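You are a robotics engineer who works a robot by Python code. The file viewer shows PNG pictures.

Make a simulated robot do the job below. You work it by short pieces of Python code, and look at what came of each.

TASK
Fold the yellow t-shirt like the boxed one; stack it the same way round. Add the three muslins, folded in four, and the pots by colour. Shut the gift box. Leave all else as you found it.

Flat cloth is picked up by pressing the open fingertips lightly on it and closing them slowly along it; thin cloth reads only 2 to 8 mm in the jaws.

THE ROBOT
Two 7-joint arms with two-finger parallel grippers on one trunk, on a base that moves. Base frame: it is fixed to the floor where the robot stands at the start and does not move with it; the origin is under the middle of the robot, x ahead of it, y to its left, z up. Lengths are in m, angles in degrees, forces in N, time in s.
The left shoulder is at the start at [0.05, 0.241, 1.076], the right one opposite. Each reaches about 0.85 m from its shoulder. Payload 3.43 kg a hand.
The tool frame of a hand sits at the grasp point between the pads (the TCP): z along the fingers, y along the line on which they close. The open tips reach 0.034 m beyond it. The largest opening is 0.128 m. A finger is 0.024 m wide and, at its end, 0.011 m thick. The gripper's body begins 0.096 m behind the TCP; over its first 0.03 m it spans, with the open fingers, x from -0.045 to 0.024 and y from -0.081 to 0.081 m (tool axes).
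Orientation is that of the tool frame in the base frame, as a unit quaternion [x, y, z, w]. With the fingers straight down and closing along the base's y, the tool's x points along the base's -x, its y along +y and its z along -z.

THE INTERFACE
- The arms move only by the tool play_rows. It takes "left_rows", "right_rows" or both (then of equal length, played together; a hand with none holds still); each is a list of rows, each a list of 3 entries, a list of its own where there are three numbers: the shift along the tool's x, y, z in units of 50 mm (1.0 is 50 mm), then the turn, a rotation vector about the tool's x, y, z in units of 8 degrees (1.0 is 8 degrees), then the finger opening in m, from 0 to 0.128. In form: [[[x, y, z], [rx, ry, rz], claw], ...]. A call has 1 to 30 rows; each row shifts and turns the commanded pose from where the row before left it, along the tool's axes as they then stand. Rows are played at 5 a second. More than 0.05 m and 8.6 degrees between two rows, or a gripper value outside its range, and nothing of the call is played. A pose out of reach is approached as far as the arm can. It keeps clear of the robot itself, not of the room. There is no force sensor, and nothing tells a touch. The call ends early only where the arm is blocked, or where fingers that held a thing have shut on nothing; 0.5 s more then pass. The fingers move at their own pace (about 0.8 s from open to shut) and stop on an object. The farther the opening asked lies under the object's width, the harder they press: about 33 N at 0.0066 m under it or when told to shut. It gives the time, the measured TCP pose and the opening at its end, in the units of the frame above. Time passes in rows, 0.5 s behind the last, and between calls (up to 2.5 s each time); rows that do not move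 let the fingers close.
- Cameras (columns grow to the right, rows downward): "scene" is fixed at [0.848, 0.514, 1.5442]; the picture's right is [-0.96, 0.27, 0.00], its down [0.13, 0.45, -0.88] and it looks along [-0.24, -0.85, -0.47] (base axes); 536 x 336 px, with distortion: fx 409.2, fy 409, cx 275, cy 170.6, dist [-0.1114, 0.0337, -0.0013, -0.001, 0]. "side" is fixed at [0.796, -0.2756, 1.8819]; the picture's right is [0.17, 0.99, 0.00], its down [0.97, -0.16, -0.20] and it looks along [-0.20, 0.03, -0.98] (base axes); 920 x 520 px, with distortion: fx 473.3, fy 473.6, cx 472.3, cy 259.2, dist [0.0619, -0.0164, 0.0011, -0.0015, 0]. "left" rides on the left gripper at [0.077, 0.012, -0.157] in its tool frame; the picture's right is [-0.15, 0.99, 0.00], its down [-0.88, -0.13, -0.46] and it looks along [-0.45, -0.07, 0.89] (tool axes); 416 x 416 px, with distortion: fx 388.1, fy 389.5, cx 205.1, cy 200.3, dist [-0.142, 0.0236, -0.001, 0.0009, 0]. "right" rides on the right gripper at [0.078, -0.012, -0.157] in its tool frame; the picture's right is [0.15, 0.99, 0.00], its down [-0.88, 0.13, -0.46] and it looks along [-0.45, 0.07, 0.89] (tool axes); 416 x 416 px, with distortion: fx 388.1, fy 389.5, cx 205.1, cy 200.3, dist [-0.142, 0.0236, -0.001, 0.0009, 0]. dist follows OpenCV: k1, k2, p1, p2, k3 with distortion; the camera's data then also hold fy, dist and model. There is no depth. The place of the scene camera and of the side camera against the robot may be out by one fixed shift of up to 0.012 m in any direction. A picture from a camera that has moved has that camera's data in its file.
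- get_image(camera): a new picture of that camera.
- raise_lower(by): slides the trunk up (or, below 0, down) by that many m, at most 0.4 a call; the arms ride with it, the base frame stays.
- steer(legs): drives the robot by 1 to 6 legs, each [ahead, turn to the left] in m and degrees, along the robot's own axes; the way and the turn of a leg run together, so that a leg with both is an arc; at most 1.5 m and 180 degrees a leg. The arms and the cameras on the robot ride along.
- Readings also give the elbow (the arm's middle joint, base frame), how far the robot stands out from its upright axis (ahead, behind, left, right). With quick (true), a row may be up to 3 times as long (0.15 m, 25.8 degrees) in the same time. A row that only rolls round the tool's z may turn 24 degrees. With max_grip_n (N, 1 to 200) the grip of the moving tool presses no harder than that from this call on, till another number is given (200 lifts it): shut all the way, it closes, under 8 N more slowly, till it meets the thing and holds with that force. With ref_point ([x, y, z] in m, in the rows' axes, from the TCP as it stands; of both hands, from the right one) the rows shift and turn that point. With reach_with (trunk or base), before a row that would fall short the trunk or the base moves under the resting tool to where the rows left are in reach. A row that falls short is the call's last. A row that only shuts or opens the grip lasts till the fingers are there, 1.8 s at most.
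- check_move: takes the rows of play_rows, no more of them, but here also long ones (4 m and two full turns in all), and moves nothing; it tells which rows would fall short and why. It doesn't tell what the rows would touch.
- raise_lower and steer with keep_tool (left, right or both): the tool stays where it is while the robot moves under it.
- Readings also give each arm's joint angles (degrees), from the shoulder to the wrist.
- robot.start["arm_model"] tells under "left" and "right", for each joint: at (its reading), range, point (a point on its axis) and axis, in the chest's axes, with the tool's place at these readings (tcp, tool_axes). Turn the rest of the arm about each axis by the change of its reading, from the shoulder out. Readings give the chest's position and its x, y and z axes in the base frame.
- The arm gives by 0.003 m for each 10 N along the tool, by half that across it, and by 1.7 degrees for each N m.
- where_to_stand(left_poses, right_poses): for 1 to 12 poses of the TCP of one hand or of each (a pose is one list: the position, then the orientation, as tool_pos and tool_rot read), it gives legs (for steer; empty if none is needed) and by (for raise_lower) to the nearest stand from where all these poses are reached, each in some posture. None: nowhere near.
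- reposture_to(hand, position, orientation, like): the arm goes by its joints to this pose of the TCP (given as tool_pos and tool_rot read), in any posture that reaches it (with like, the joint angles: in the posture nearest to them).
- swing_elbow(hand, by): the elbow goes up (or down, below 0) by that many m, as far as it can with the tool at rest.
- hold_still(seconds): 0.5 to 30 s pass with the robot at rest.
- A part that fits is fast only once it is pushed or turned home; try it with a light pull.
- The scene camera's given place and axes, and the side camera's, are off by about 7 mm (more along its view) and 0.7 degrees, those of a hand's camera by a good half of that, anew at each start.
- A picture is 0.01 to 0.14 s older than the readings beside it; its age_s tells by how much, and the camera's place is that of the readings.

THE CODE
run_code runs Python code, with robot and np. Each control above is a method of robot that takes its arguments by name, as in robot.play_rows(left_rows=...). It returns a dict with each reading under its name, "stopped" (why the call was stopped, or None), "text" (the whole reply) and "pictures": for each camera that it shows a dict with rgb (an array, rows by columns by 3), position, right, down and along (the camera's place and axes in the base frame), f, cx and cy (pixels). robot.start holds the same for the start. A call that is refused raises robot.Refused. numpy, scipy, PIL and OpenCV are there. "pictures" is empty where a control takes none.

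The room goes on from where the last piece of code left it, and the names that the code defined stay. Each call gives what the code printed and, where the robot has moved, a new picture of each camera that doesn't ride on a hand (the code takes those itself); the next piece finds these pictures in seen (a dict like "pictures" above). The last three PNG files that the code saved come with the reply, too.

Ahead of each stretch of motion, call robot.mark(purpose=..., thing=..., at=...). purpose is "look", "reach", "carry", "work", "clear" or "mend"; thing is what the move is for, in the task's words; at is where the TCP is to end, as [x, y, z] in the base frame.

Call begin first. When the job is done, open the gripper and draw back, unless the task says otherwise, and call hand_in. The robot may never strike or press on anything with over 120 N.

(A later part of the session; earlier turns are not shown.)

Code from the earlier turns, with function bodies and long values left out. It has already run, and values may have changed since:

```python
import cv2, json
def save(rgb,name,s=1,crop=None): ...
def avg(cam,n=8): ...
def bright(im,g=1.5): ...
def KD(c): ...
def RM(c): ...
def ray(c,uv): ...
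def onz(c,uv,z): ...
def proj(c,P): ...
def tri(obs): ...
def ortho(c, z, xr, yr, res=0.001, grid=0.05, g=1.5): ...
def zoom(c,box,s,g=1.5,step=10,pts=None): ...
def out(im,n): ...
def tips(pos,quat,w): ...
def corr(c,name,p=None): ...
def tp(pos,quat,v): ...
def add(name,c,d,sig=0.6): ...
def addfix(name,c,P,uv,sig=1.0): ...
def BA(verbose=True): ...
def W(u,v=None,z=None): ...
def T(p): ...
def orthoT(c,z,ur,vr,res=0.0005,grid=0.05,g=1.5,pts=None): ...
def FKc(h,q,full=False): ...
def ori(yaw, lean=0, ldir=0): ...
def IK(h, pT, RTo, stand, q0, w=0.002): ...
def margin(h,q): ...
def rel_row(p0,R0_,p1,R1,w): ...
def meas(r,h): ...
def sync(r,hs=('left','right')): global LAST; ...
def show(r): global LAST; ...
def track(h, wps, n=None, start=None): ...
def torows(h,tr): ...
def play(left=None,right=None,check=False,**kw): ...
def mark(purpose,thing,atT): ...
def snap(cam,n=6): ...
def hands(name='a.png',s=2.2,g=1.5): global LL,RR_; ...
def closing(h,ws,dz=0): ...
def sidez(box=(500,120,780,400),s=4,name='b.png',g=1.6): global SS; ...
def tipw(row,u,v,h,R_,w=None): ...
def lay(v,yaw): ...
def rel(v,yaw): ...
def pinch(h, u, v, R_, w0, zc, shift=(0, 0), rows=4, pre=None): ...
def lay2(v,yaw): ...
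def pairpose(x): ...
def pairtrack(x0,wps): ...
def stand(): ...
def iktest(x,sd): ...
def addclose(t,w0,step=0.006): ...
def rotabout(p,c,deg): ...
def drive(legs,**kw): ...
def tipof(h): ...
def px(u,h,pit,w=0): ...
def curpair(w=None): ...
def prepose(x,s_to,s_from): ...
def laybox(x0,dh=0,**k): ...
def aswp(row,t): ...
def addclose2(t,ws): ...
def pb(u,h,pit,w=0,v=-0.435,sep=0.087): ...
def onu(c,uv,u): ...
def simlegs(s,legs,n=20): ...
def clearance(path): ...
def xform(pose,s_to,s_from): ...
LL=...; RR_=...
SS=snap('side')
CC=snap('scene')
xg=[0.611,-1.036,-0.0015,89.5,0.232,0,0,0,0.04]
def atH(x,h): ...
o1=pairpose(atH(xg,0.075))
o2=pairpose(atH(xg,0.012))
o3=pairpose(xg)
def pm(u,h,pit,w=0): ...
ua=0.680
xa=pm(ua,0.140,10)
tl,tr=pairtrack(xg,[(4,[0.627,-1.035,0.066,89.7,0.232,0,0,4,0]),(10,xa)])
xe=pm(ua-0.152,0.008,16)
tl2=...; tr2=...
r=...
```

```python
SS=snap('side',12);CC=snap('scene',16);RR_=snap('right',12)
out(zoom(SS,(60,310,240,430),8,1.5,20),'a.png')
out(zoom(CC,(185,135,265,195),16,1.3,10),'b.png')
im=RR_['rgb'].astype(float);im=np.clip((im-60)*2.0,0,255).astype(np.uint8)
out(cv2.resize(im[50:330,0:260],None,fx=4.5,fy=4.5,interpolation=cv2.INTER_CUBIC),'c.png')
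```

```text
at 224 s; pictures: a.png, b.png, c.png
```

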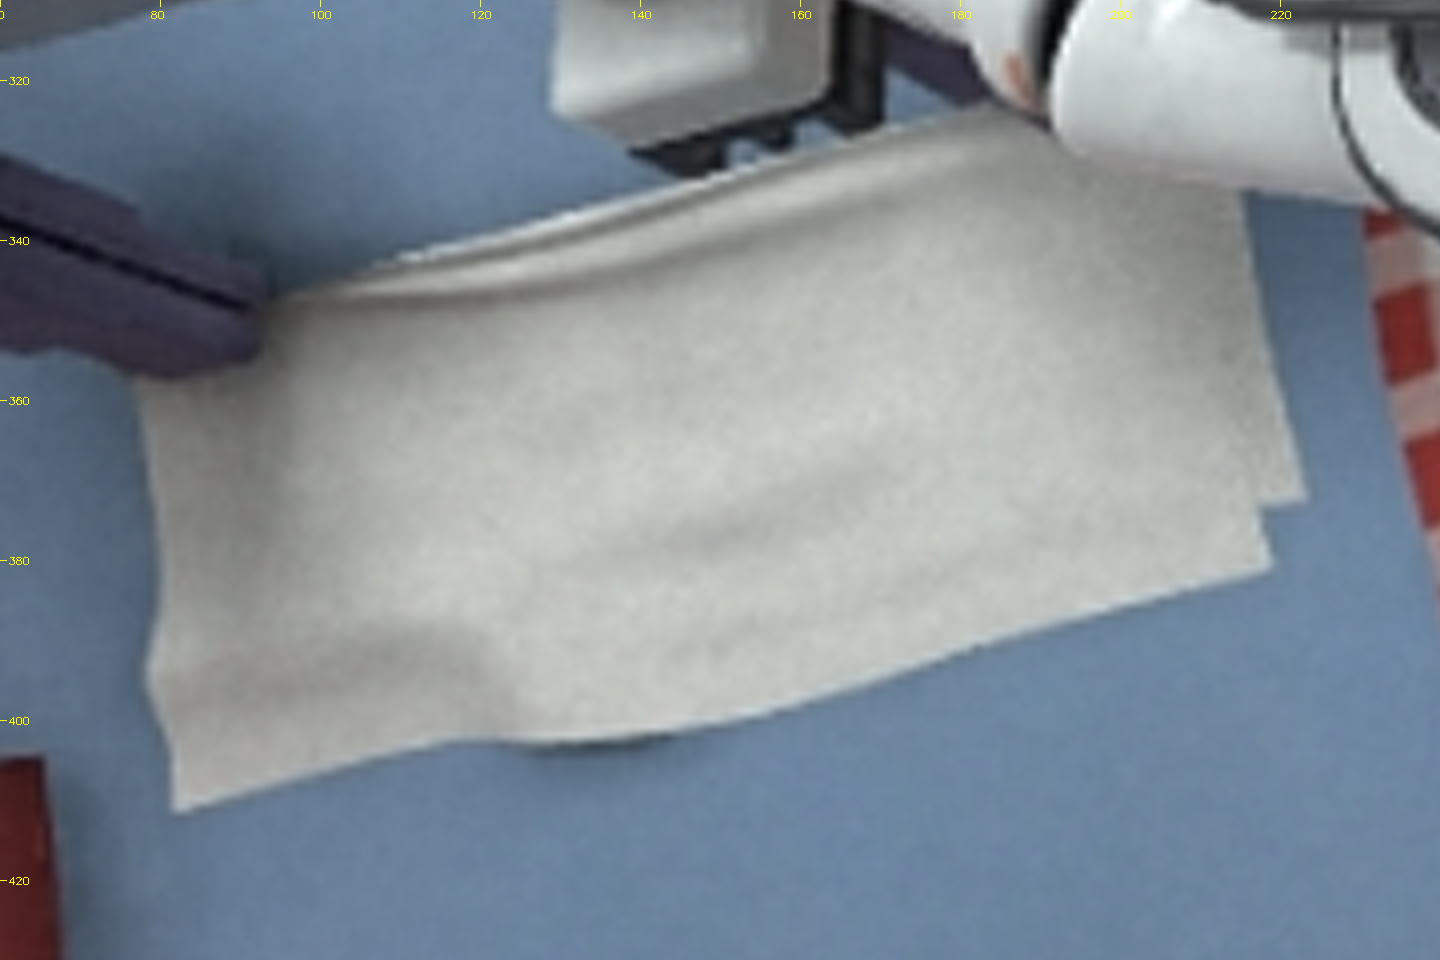

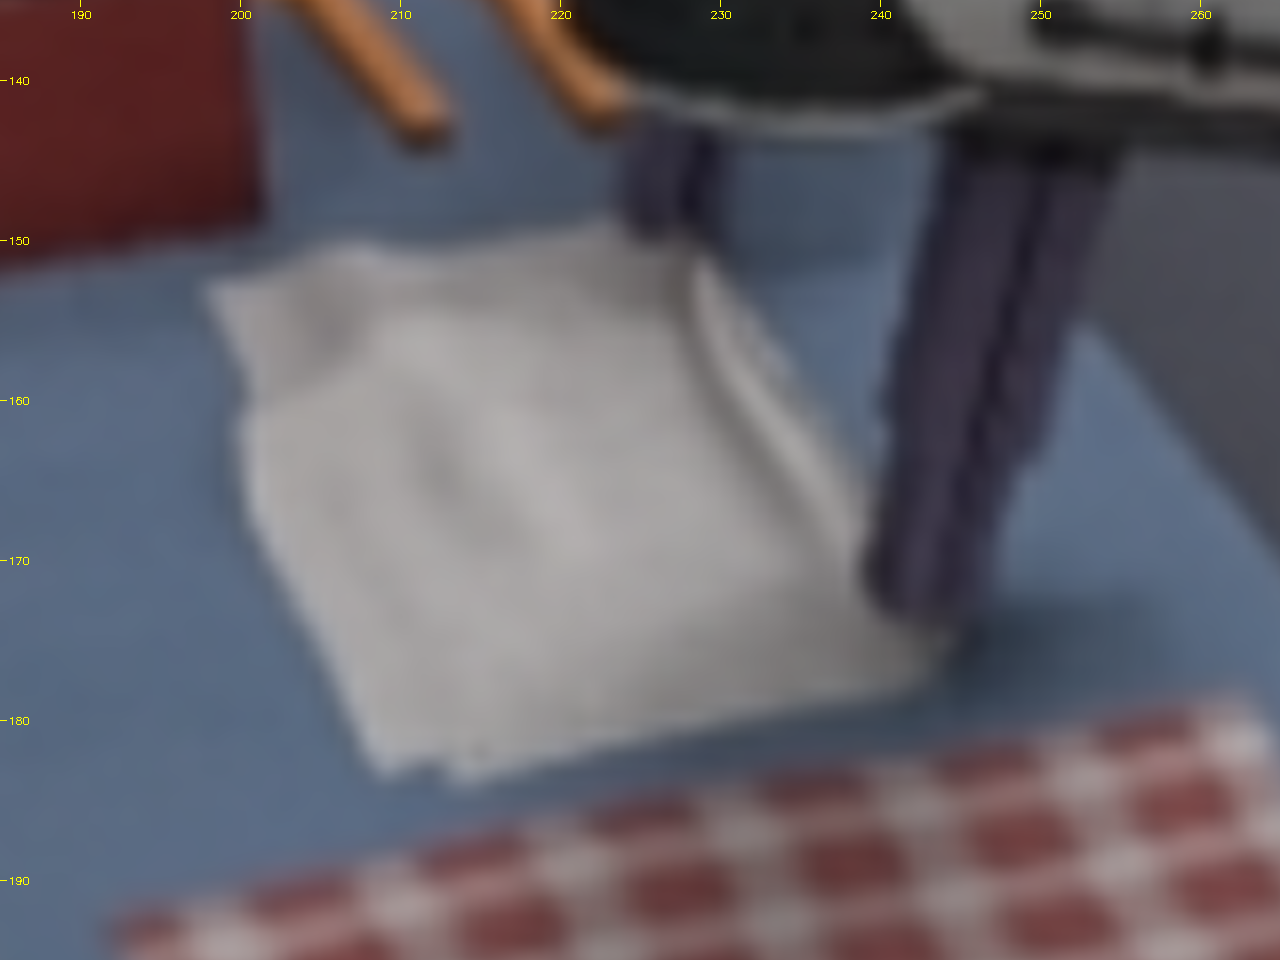

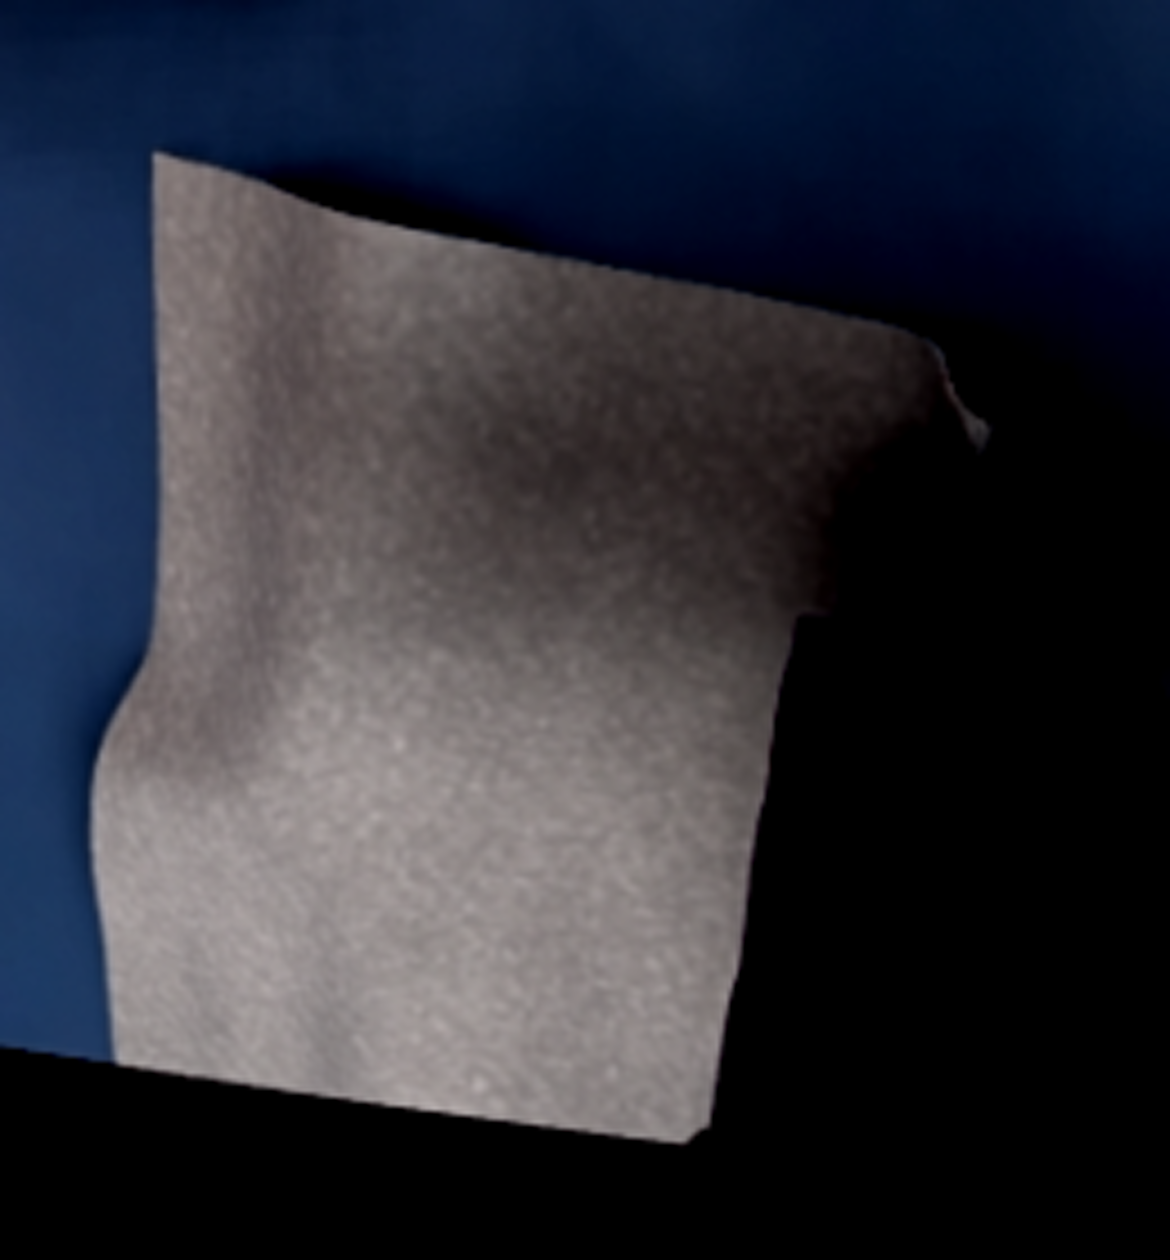

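```python
ua=0.712
xa=pm(ua,0.150,18)
tl,tr=pairtrack(xe,[(4,pm(0.565,0.085,16)),(8,pm(0.645,0.148,17)),(12,xa)])
xe=pm(ua-0.186,0.008,16)
tl2,tr2=pairtrack(xa,[(3,pm(ua-0.018,0.127,18)),(7,pm(ua-0.075,0.114,18)),(11,pm(ua-0.126,0.082,18)),(14,pm(ua-0.162,0.038,17)),(18,xe)])
r=play(tl+tl2,tr+tr2,check=True)
if 'every row' in r['text']:
    mark('mend','white muslin',tl2[-1][0])
    r=play(tl,tr)
    hands('b.png')
    CC=snap('scene',16);out(zoom(CC,(155,105,235,195),12,1.3,10),'c.png')
```

```text
left rows 30 max step 0.58 max turn 0.05
right rows 30 max step 0.58 max turn 0.05
every row is in reach
t 226.4 stopped None base [0.2578, -0.6924, -21.6] chest z 1.0769
  left [ 0.7012 -0.9178  0.9822] err mm [-0.3  0.2 -0.1] rot err [-0.1 -0.1 -0.3] w 0.0018 q [106  14 -89  78  86 -98   0]
  right [ 0.7015 -1.1487  0.9822] err mm [ 0.1  1.3 -0.1] rot err [-0.1 -0.   0.3] w 0.0021 q [106  18 -97  52 102 -80 -84]
at 229 s; pictures: scene, side, b.png, c.png
```

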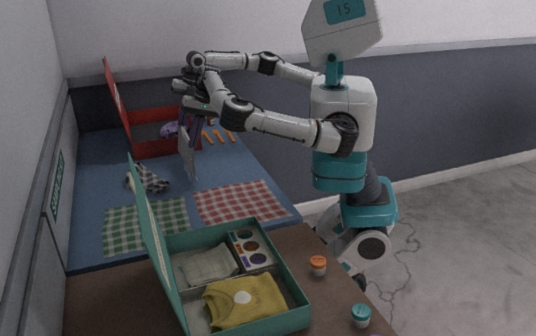

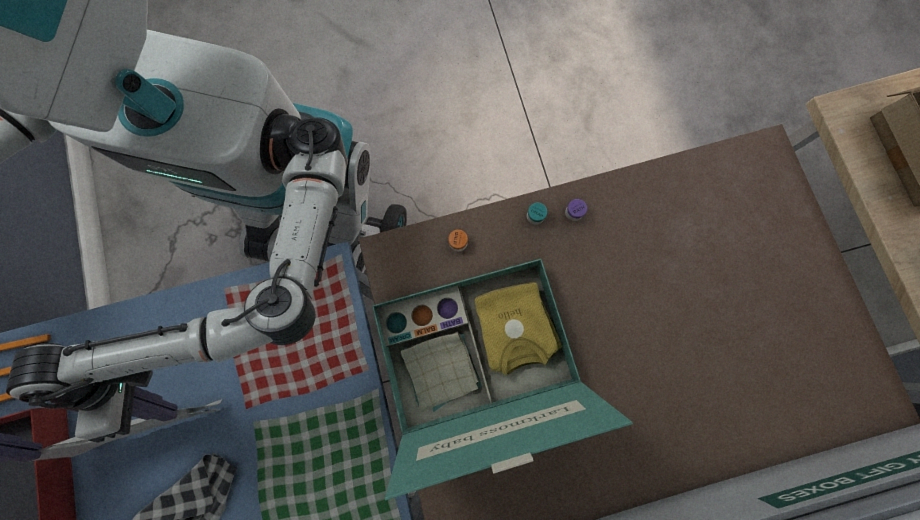

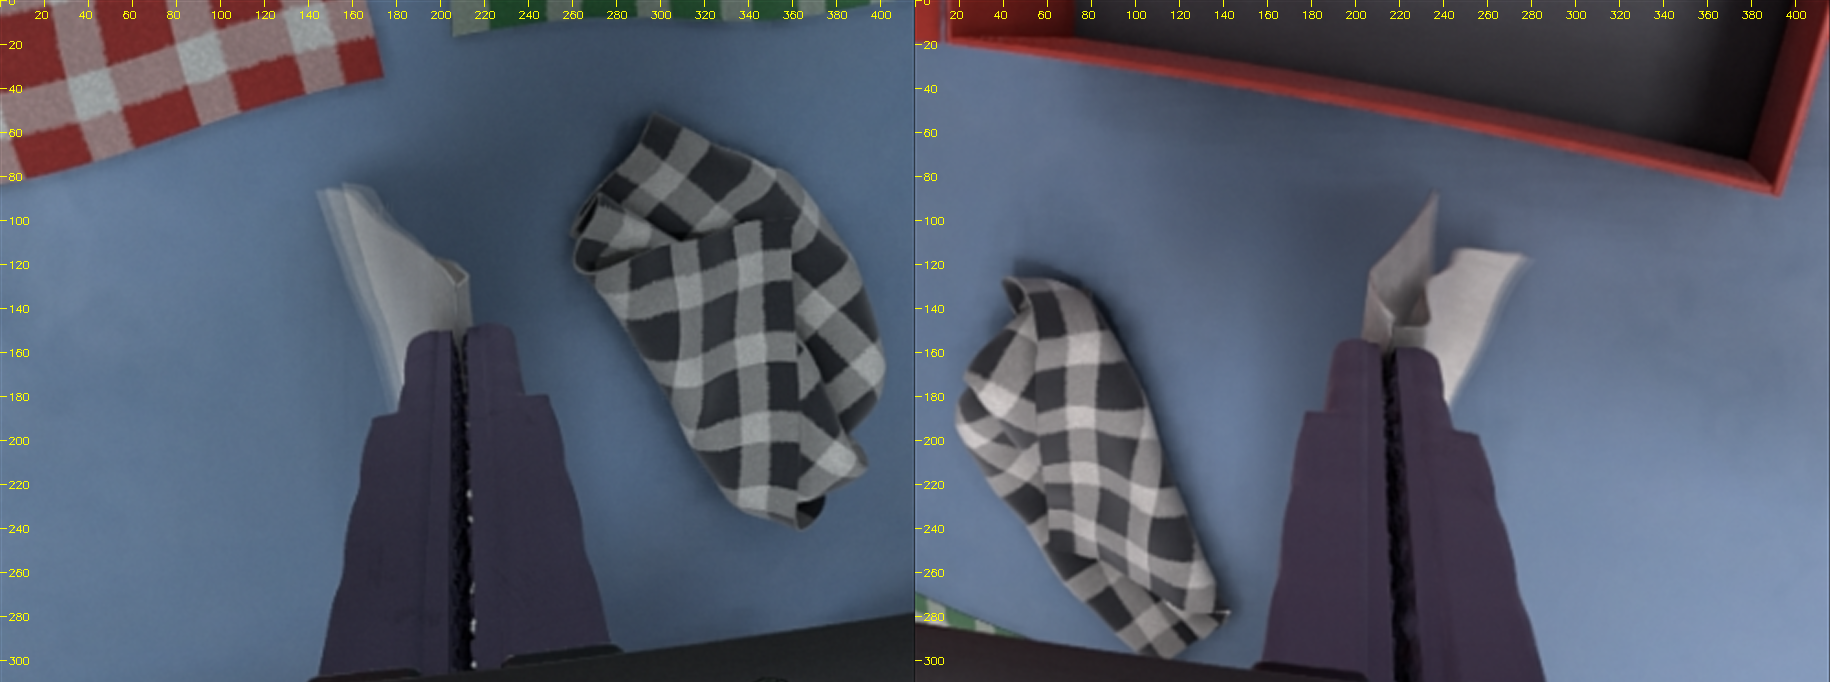

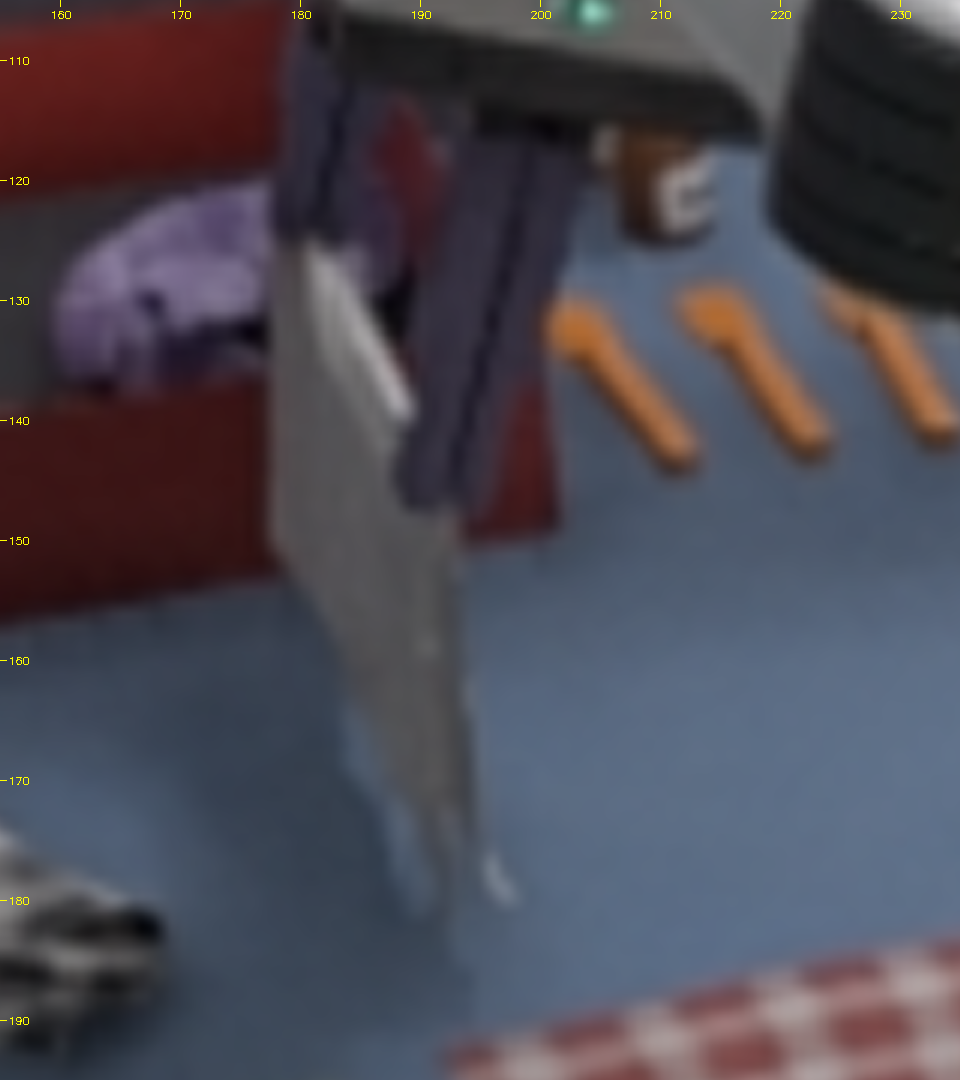

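```python
hands('b.png',s=2.2)
def along(c,uv,zs):
    return np.array([T(onz(c,np.array(uv,float),z)) for z in zs]).round(4)
zs=[0.805,0.815,0.825,0.835,0.845,0.855]
print('R near',along(RR_,(276,116),zs));print('R far',along(RR_,(237,87),zs));print('L near',along(LL,(150,85),zs))
SS=snap('side',4);out(zoom(SS,(0,370,240,480),7,1.5,20),'a.png')
```

```text
R near [[ 0.6993 -1.1575  0.805 ]
 [ 0.6984 -1.1596  0.815 ]
 [ 0.6974 -1.1618  0.825 ]
 [ 0.6965 -1.164   0.835 ]
 [ 0.6955 -1.1661  0.845 ]
 [ 0.6946 -1.1683  0.855 ]]
R far [[ 0.7377 -1.1742  0.805 ]
 [ 0.7356 -1.1758  0.815 ]
 [ 0.7335 -1.1775  0.825 ]
 [ 0.7314 -1.1792  0.835 ]
 [ 0.7293 -1.1809  0.845 ]
 [ 0.7272 -1.1825  0.855 ]]
L near [[ 0.7093 -0.892   0.805 ]
 [ 0.7078 -0.8904  0.815 ]
 [ 0.7063 -0.8888  0.825 ]
 [ 0.7049 -0.8872  0.835 ]
 [ 0.7034 -0.8857  0.845 ]
 [ 0.702  -0.8841  0.855 ]]
at 229 s; pictures: b.png, a.png
```

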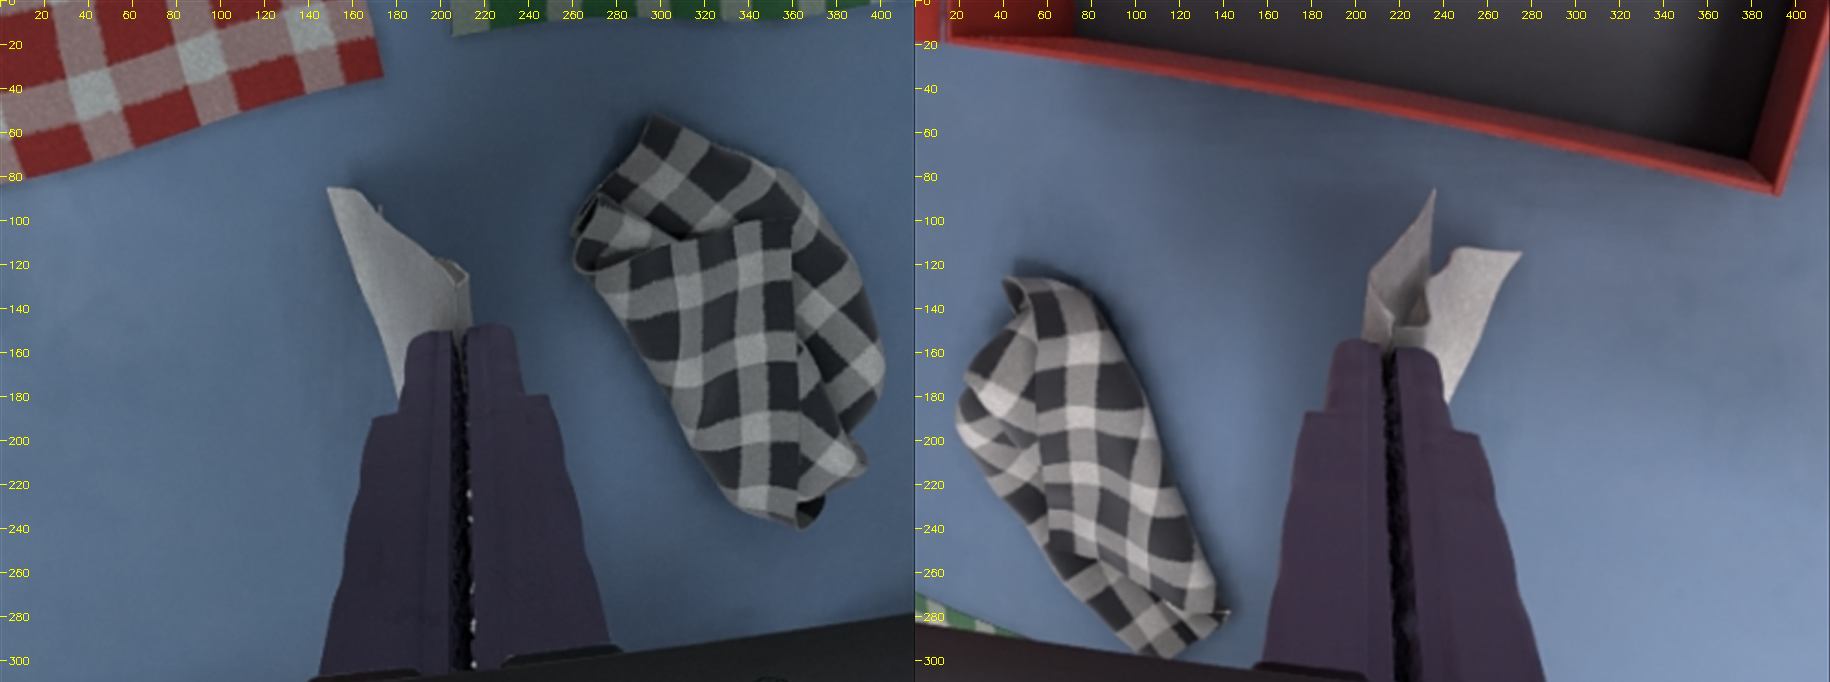

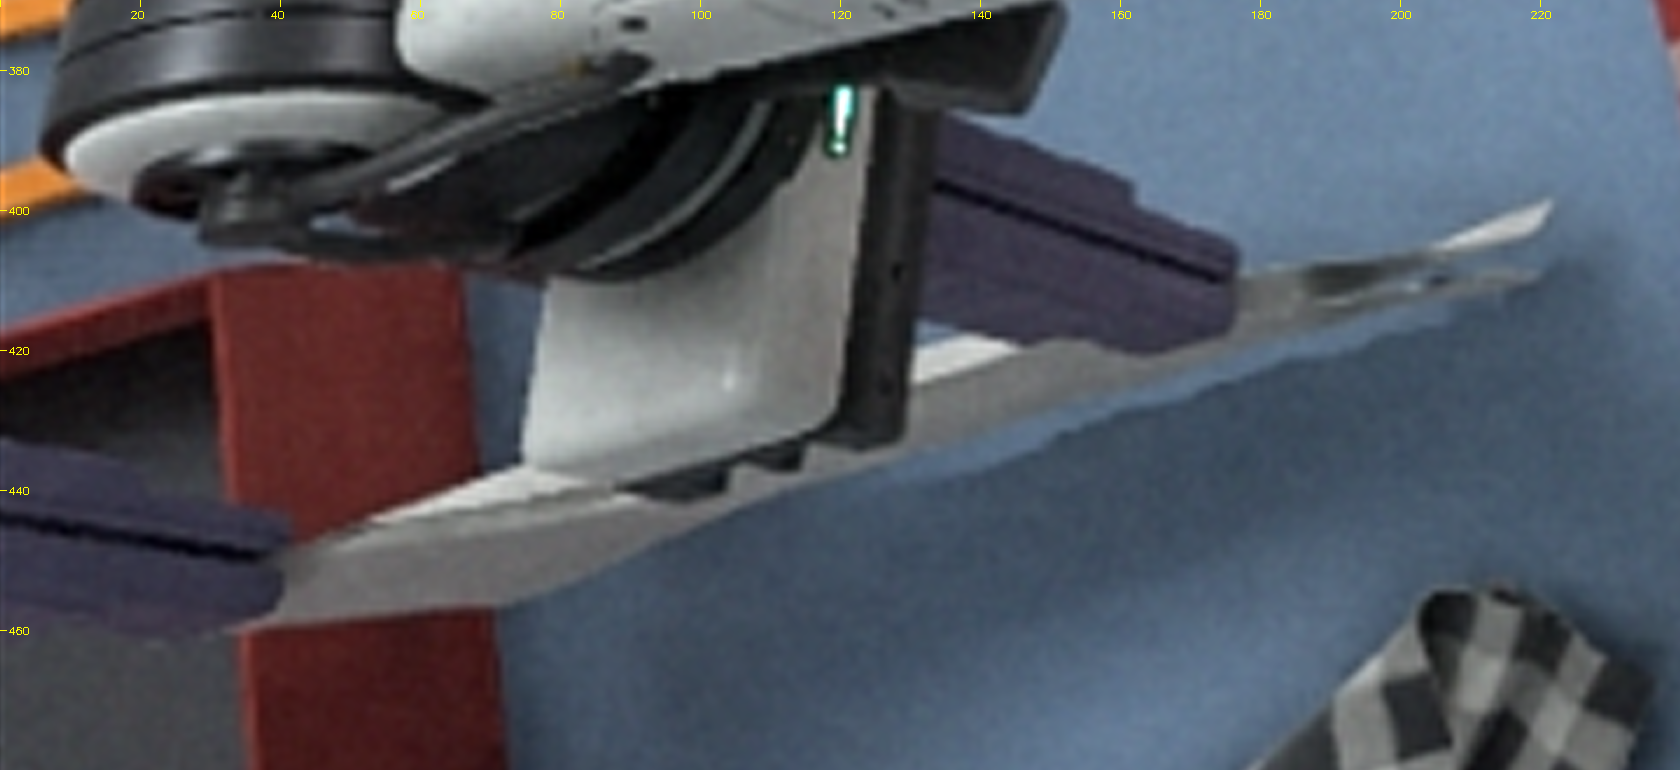

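```python
xe=pm(0.508,0.008,16)
tl2,tr2=pairtrack(xa,[(3,pm(0.706,0.129,20)),(8,pm(0.635,0.109,21)),(12,pm(0.578,0.077,20)),(15,pm(0.538,0.036,18)),(19,xe)])
r=play(tl2,tr2,check=True)
if 'every row' in r['text']:
    mark('work','white muslin',tl2[-1][0])
    r=play(tl2,tr2)
    hands()
    SS=snap('side',12);out(zoom(SS,(60,300,240,420),8,1.5,20),'b.png')
    out(np.hstack([orthoT(LL,0.802,(0.45,0.75),(-1.22,-0.85),0.0005),orthoT(RR_,0.802,(0.45,0.75),(-1.22,-0.85),0.0005)]),'c.png')
```

```text
left rows 19 max step 0.41 max turn 0.11
right rows 19 max step 0.41 max turn 0.11
every row is in reach
t 232.9 stopped None base [0.2579, -0.6924, -21.6] chest z 1.0773
  left [ 0.4979 -0.9178  0.8412] err mm [-0.7  0.2  0.5] rot err [ 0.  -0.2 -0.1] w 0.0018 q [ 95   3 -96 106  81 -94  41]
  right [ 0.4984 -1.15    0.8406] err mm [-0.2  0.  -0.1] rot err [ 0.2 -0.2  0. ] w 0.0021 q [ 102   57 -107  112   86  -67  -62]
at 233 s; pictures: scene, side, a.png, b.png, c.png
```

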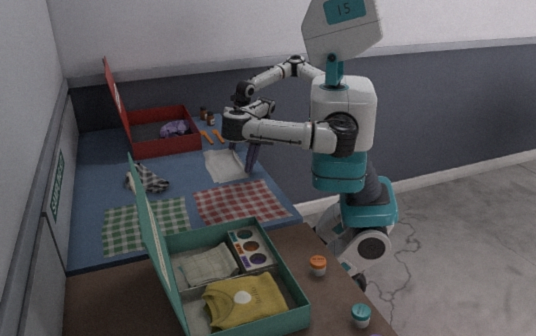

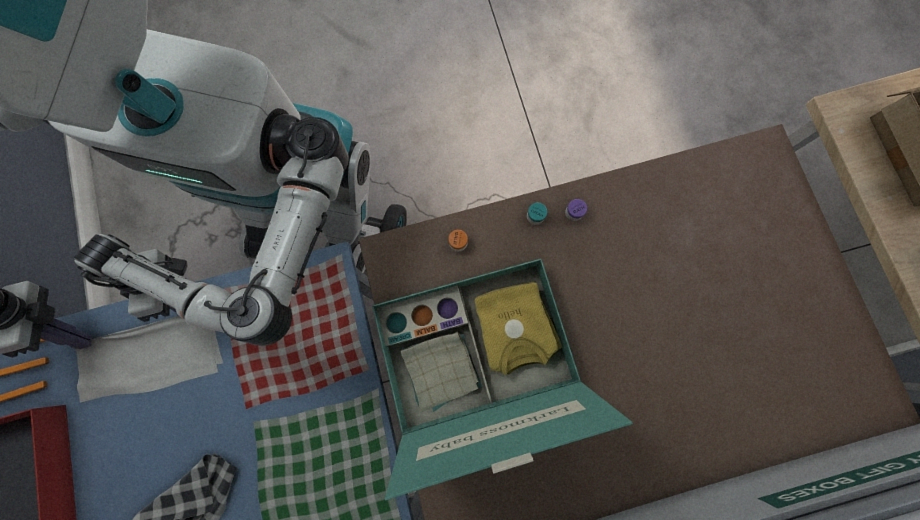

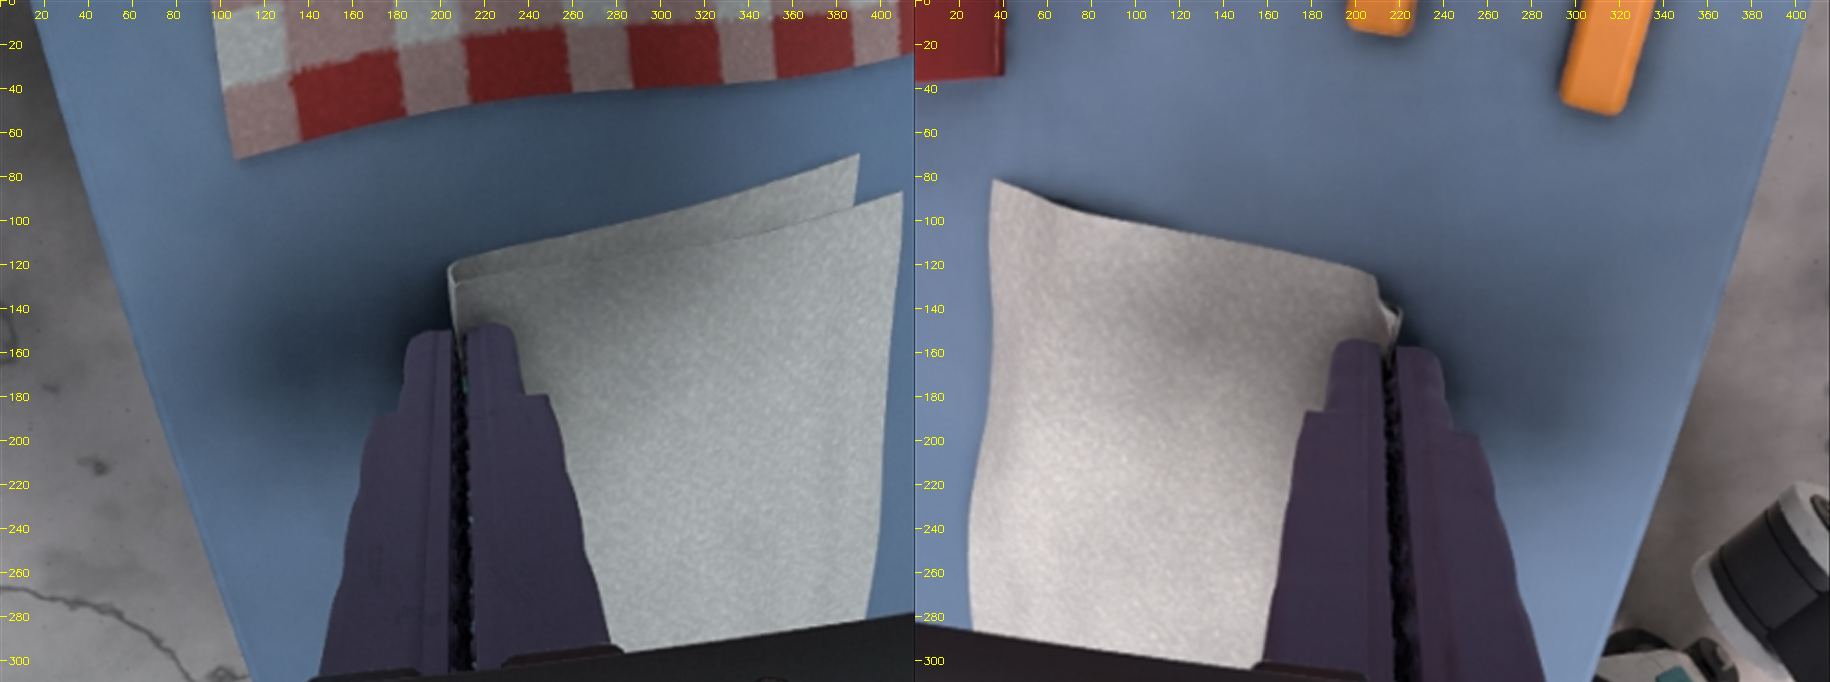

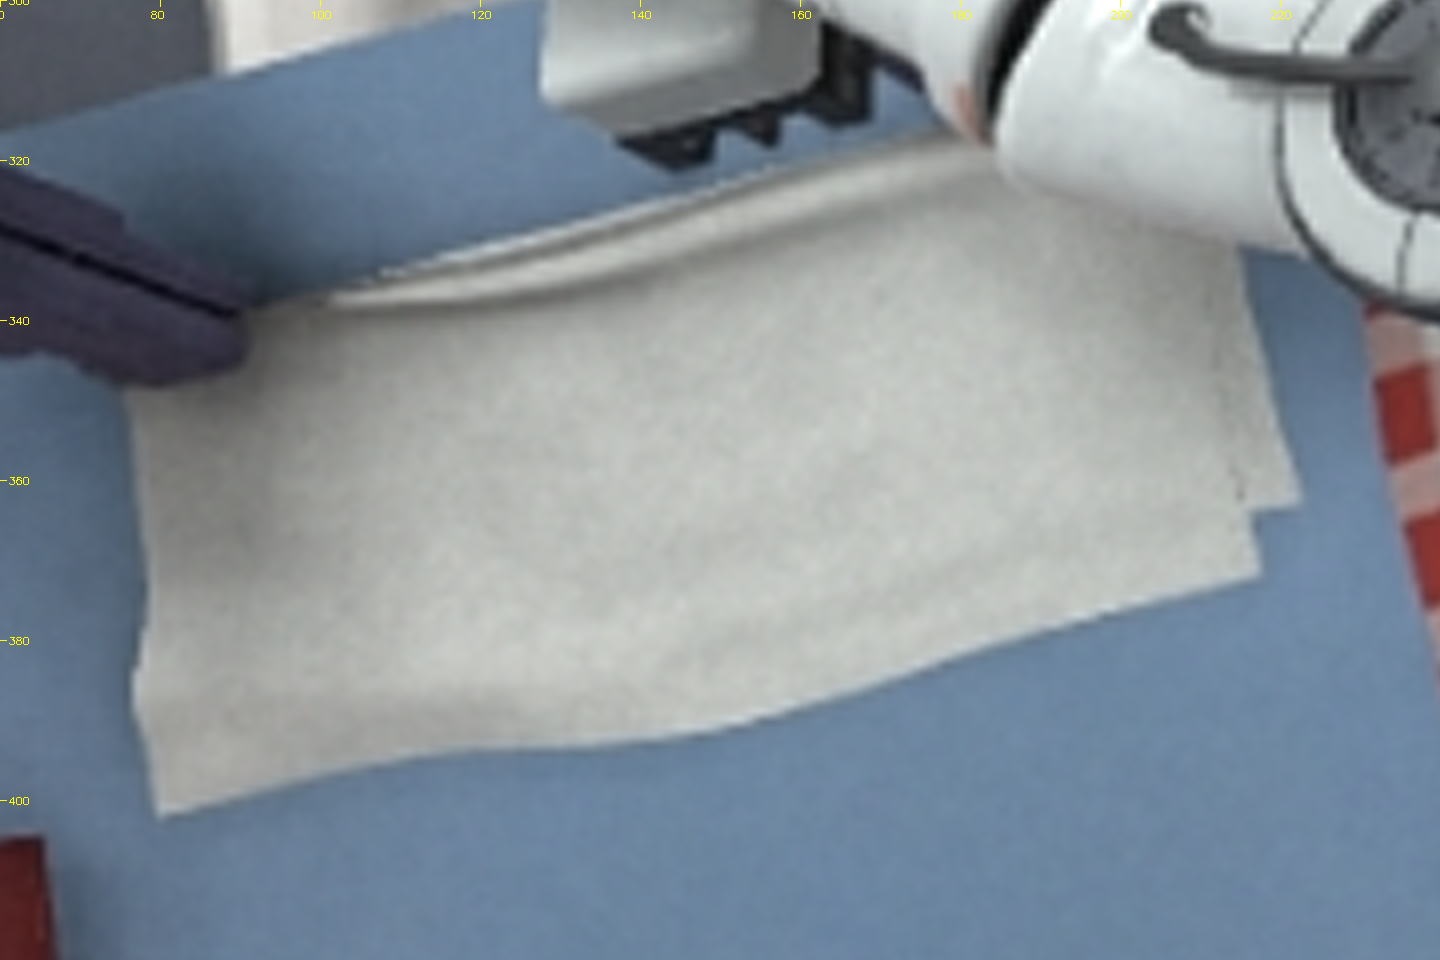

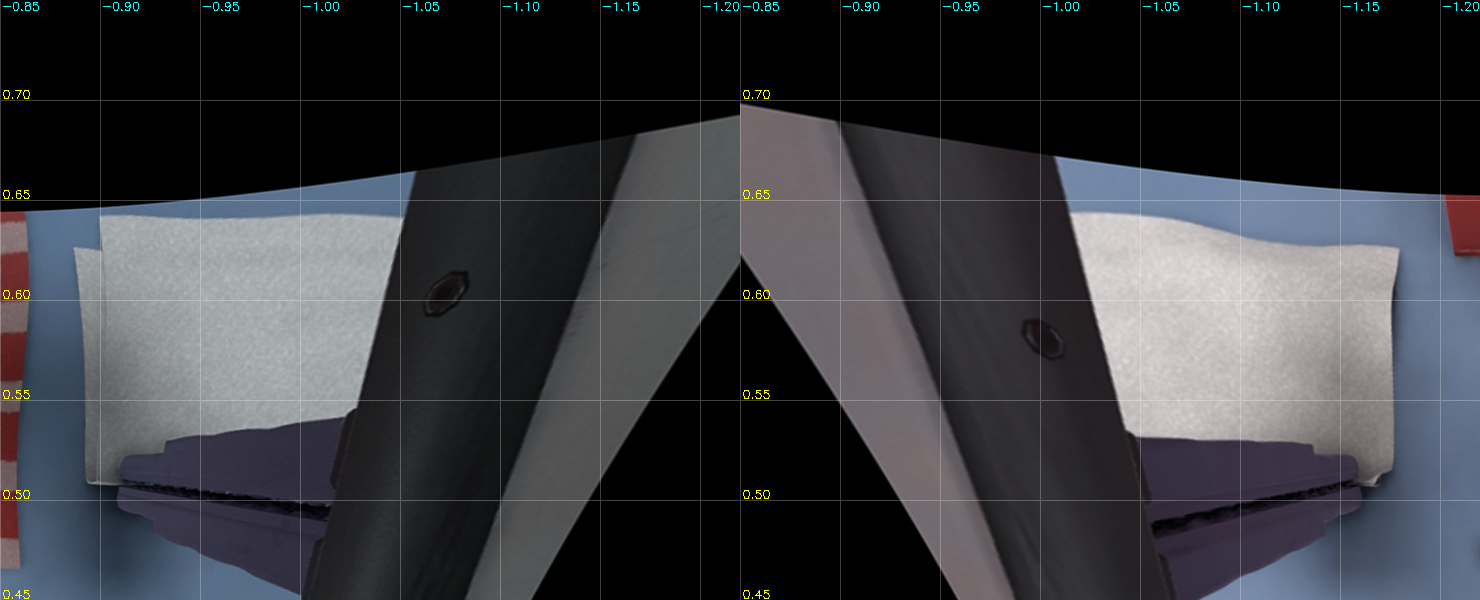

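```python
xh=[0.560,-1.0355,0.035,0,0.087,4,17,0,0.056]
tl,tr=pairtrack(xe,[(2,pm(0.507,0.012,16,0.03)),(5,[0.508,-1.034,0.05,88,0.229,0,0,13,0.04]),(13,[0.537,-1.035,0.065,43,0.175,2,8,5,0.056]),(21,xh)])
iktest(xh,stand());iktest([0.537,-1.035,0.065,43,0.175,2,8,5,0.056],stand())
r=play(tl,tr,check=True)
if 'every row' in r['text']:
    mark('reach','white muslin',tl[-1][0])
    r=play(tl,tr)
    hands()
    out(np.hstack([orthoT(LL,0.803,(0.44,0.72),(-1.22,-0.85),0.0005),orthoT(RR_,0.803,(0.44,0.72),(-1.22,-0.85),0.0005)]),'c.png')
```

```text
left [ 95. -12. -95.  42. 102. -90. -98.] 0.0001 m 11 [ 0.56 -0.74  1.1 ]
   right [ 98.  45. -96. 121.  82. -76.  49.] 0.0 m 23 [ 0.22 -1.24  1.11]
   left [102.   7. -97.  78. 100. -83. -39.] 0.0 m 30 [ 0.61 -0.65  1.14]
   right [106.  54. -99. 117.  97. -81.  -9.] 0.0 m 27 [ 0.17 -1.25  1.13]
left rows 21 max step 0.35 max turn 0.9
right rows 21 max step 0.34 max turn 0.91
every row is in reach
t 237.5 stopped None base [0.2579, -0.6924, -21.6] chest z 1.0769
  left [ 0.6064 -1.0351  0.8686] err mm [ 0.5  0.4 -0.3] rot err [-0.1  0.1  0.1] w 0.0556 q [ 91 -11 -86  44  92 -94 -97]
  right [ 0.5069 -1.0352  0.8674] err mm [ 0.3  0.3 -0.1] rot err [-0.1 -0.  -0.1] w 0.0556 q [ 109   43 -108  121   86  -68   51]
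at 237 s; pictures: scene, side, a.png, c.png
```

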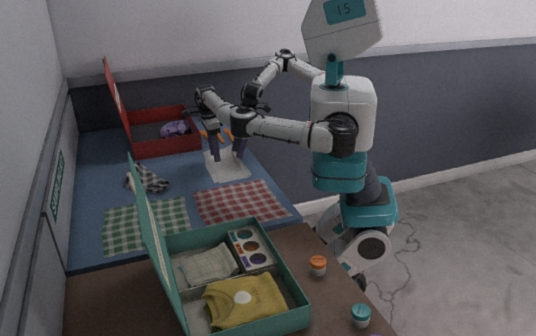

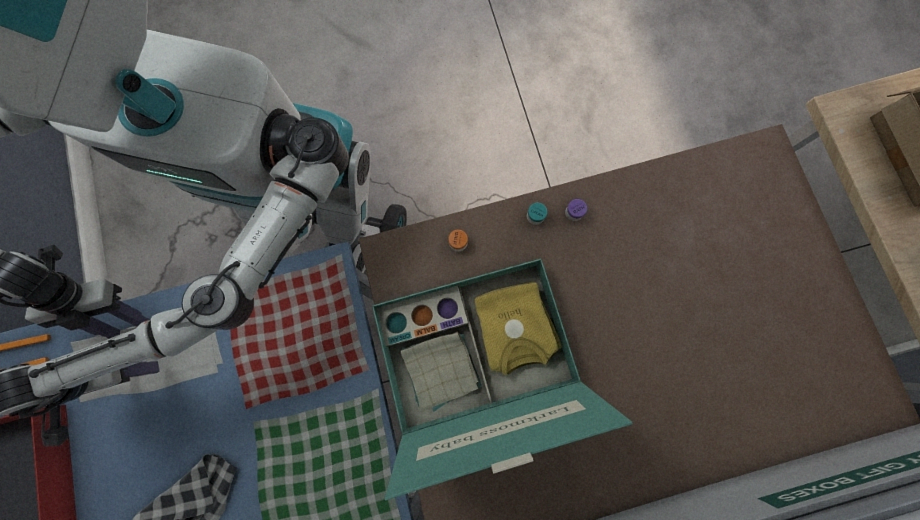

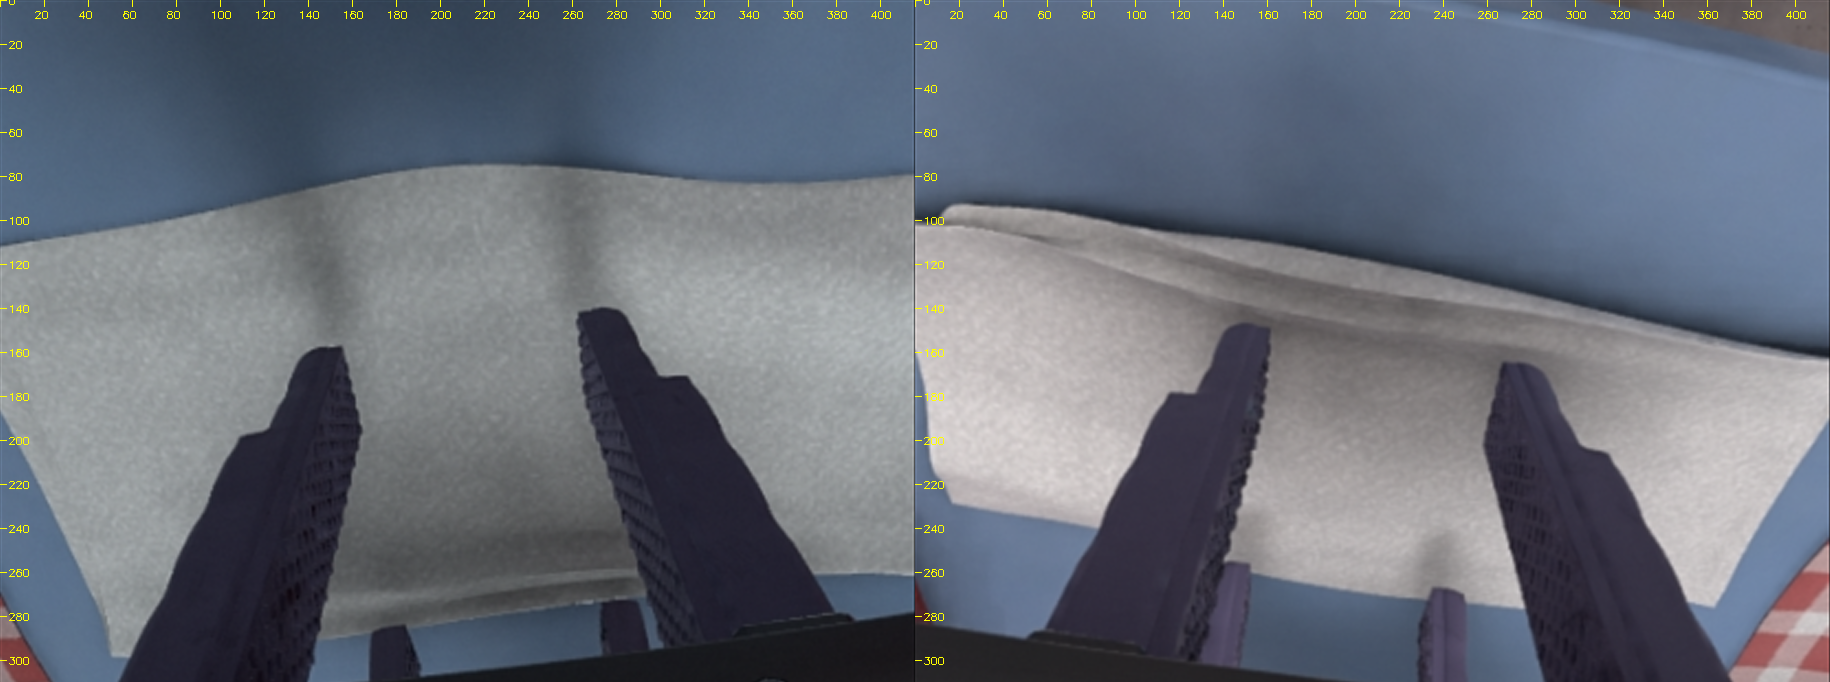

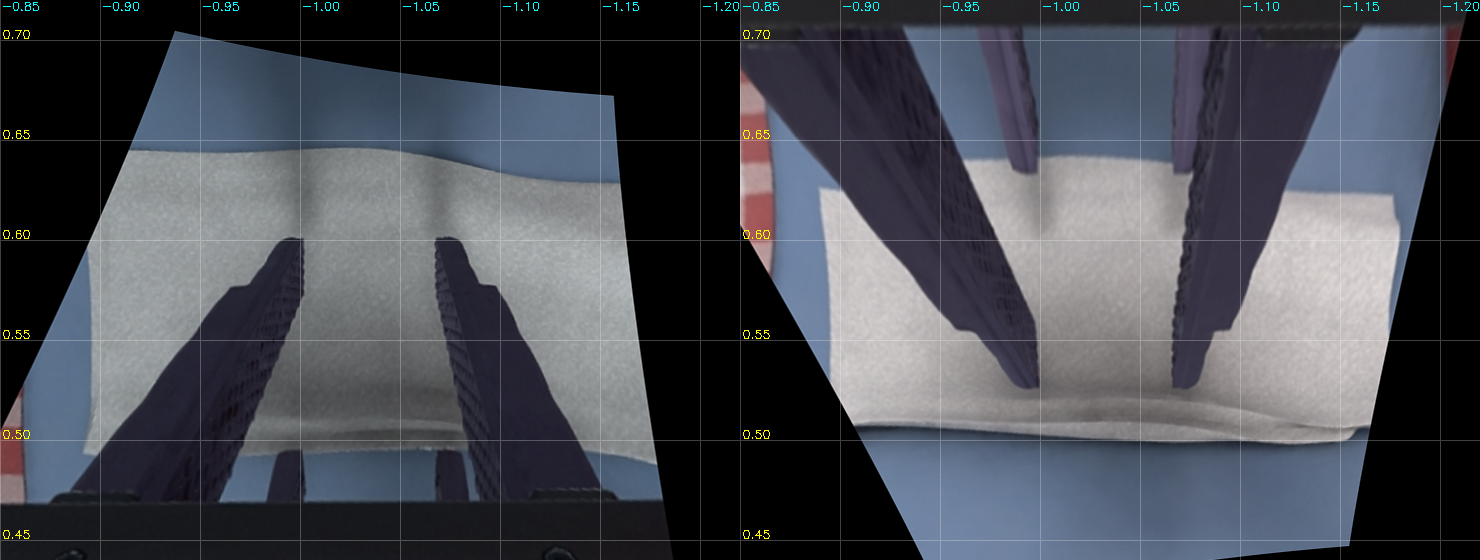

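```python
xg=[0.563,-1.0355,-0.0003,0,0.087,4,17,0,0.056]
tl,tr=pairtrack(xh,[(5,xg)])
tr=[(p+np.array([0,0,0.0027*(i+1)/5]),R_,w) for i,(p,R_,w) in enumerate(tr)]
mark('reach','white muslin',tl[-1][0])
r=play(addclose(tl,0.056,0.0055),addclose(tr,0.056,0.0055))
hands()
out(np.hstack([orthoT(LL,0.803,(0.44,0.72),(-1.22,-0.85),0.0005),orthoT(RR_,0.803,(0.44,0.72),(-1.22,-0.85),0.0005)]),'c.png')
```

```text
t 247.4 stopped None base [0.2579, -0.6924, -21.6] chest z 1.077
  left [ 0.6086 -1.0358  0.8362] err mm [-0.3 -0.3  2.6] rot err [-0.  -0.1 -0.2] w 0.0077 q [ 88 -11 -87  43  90 -92 -98]
  right [ 0.51   -1.0351  0.8373] err mm [0.4 0.4 2.4] rot err [ 0.2 -0.4  0.2] w 0.0024 q [ 105   42 -110  120   81  -65   52]
at 247 s; pictures: scene, side, a.png, c.png
```

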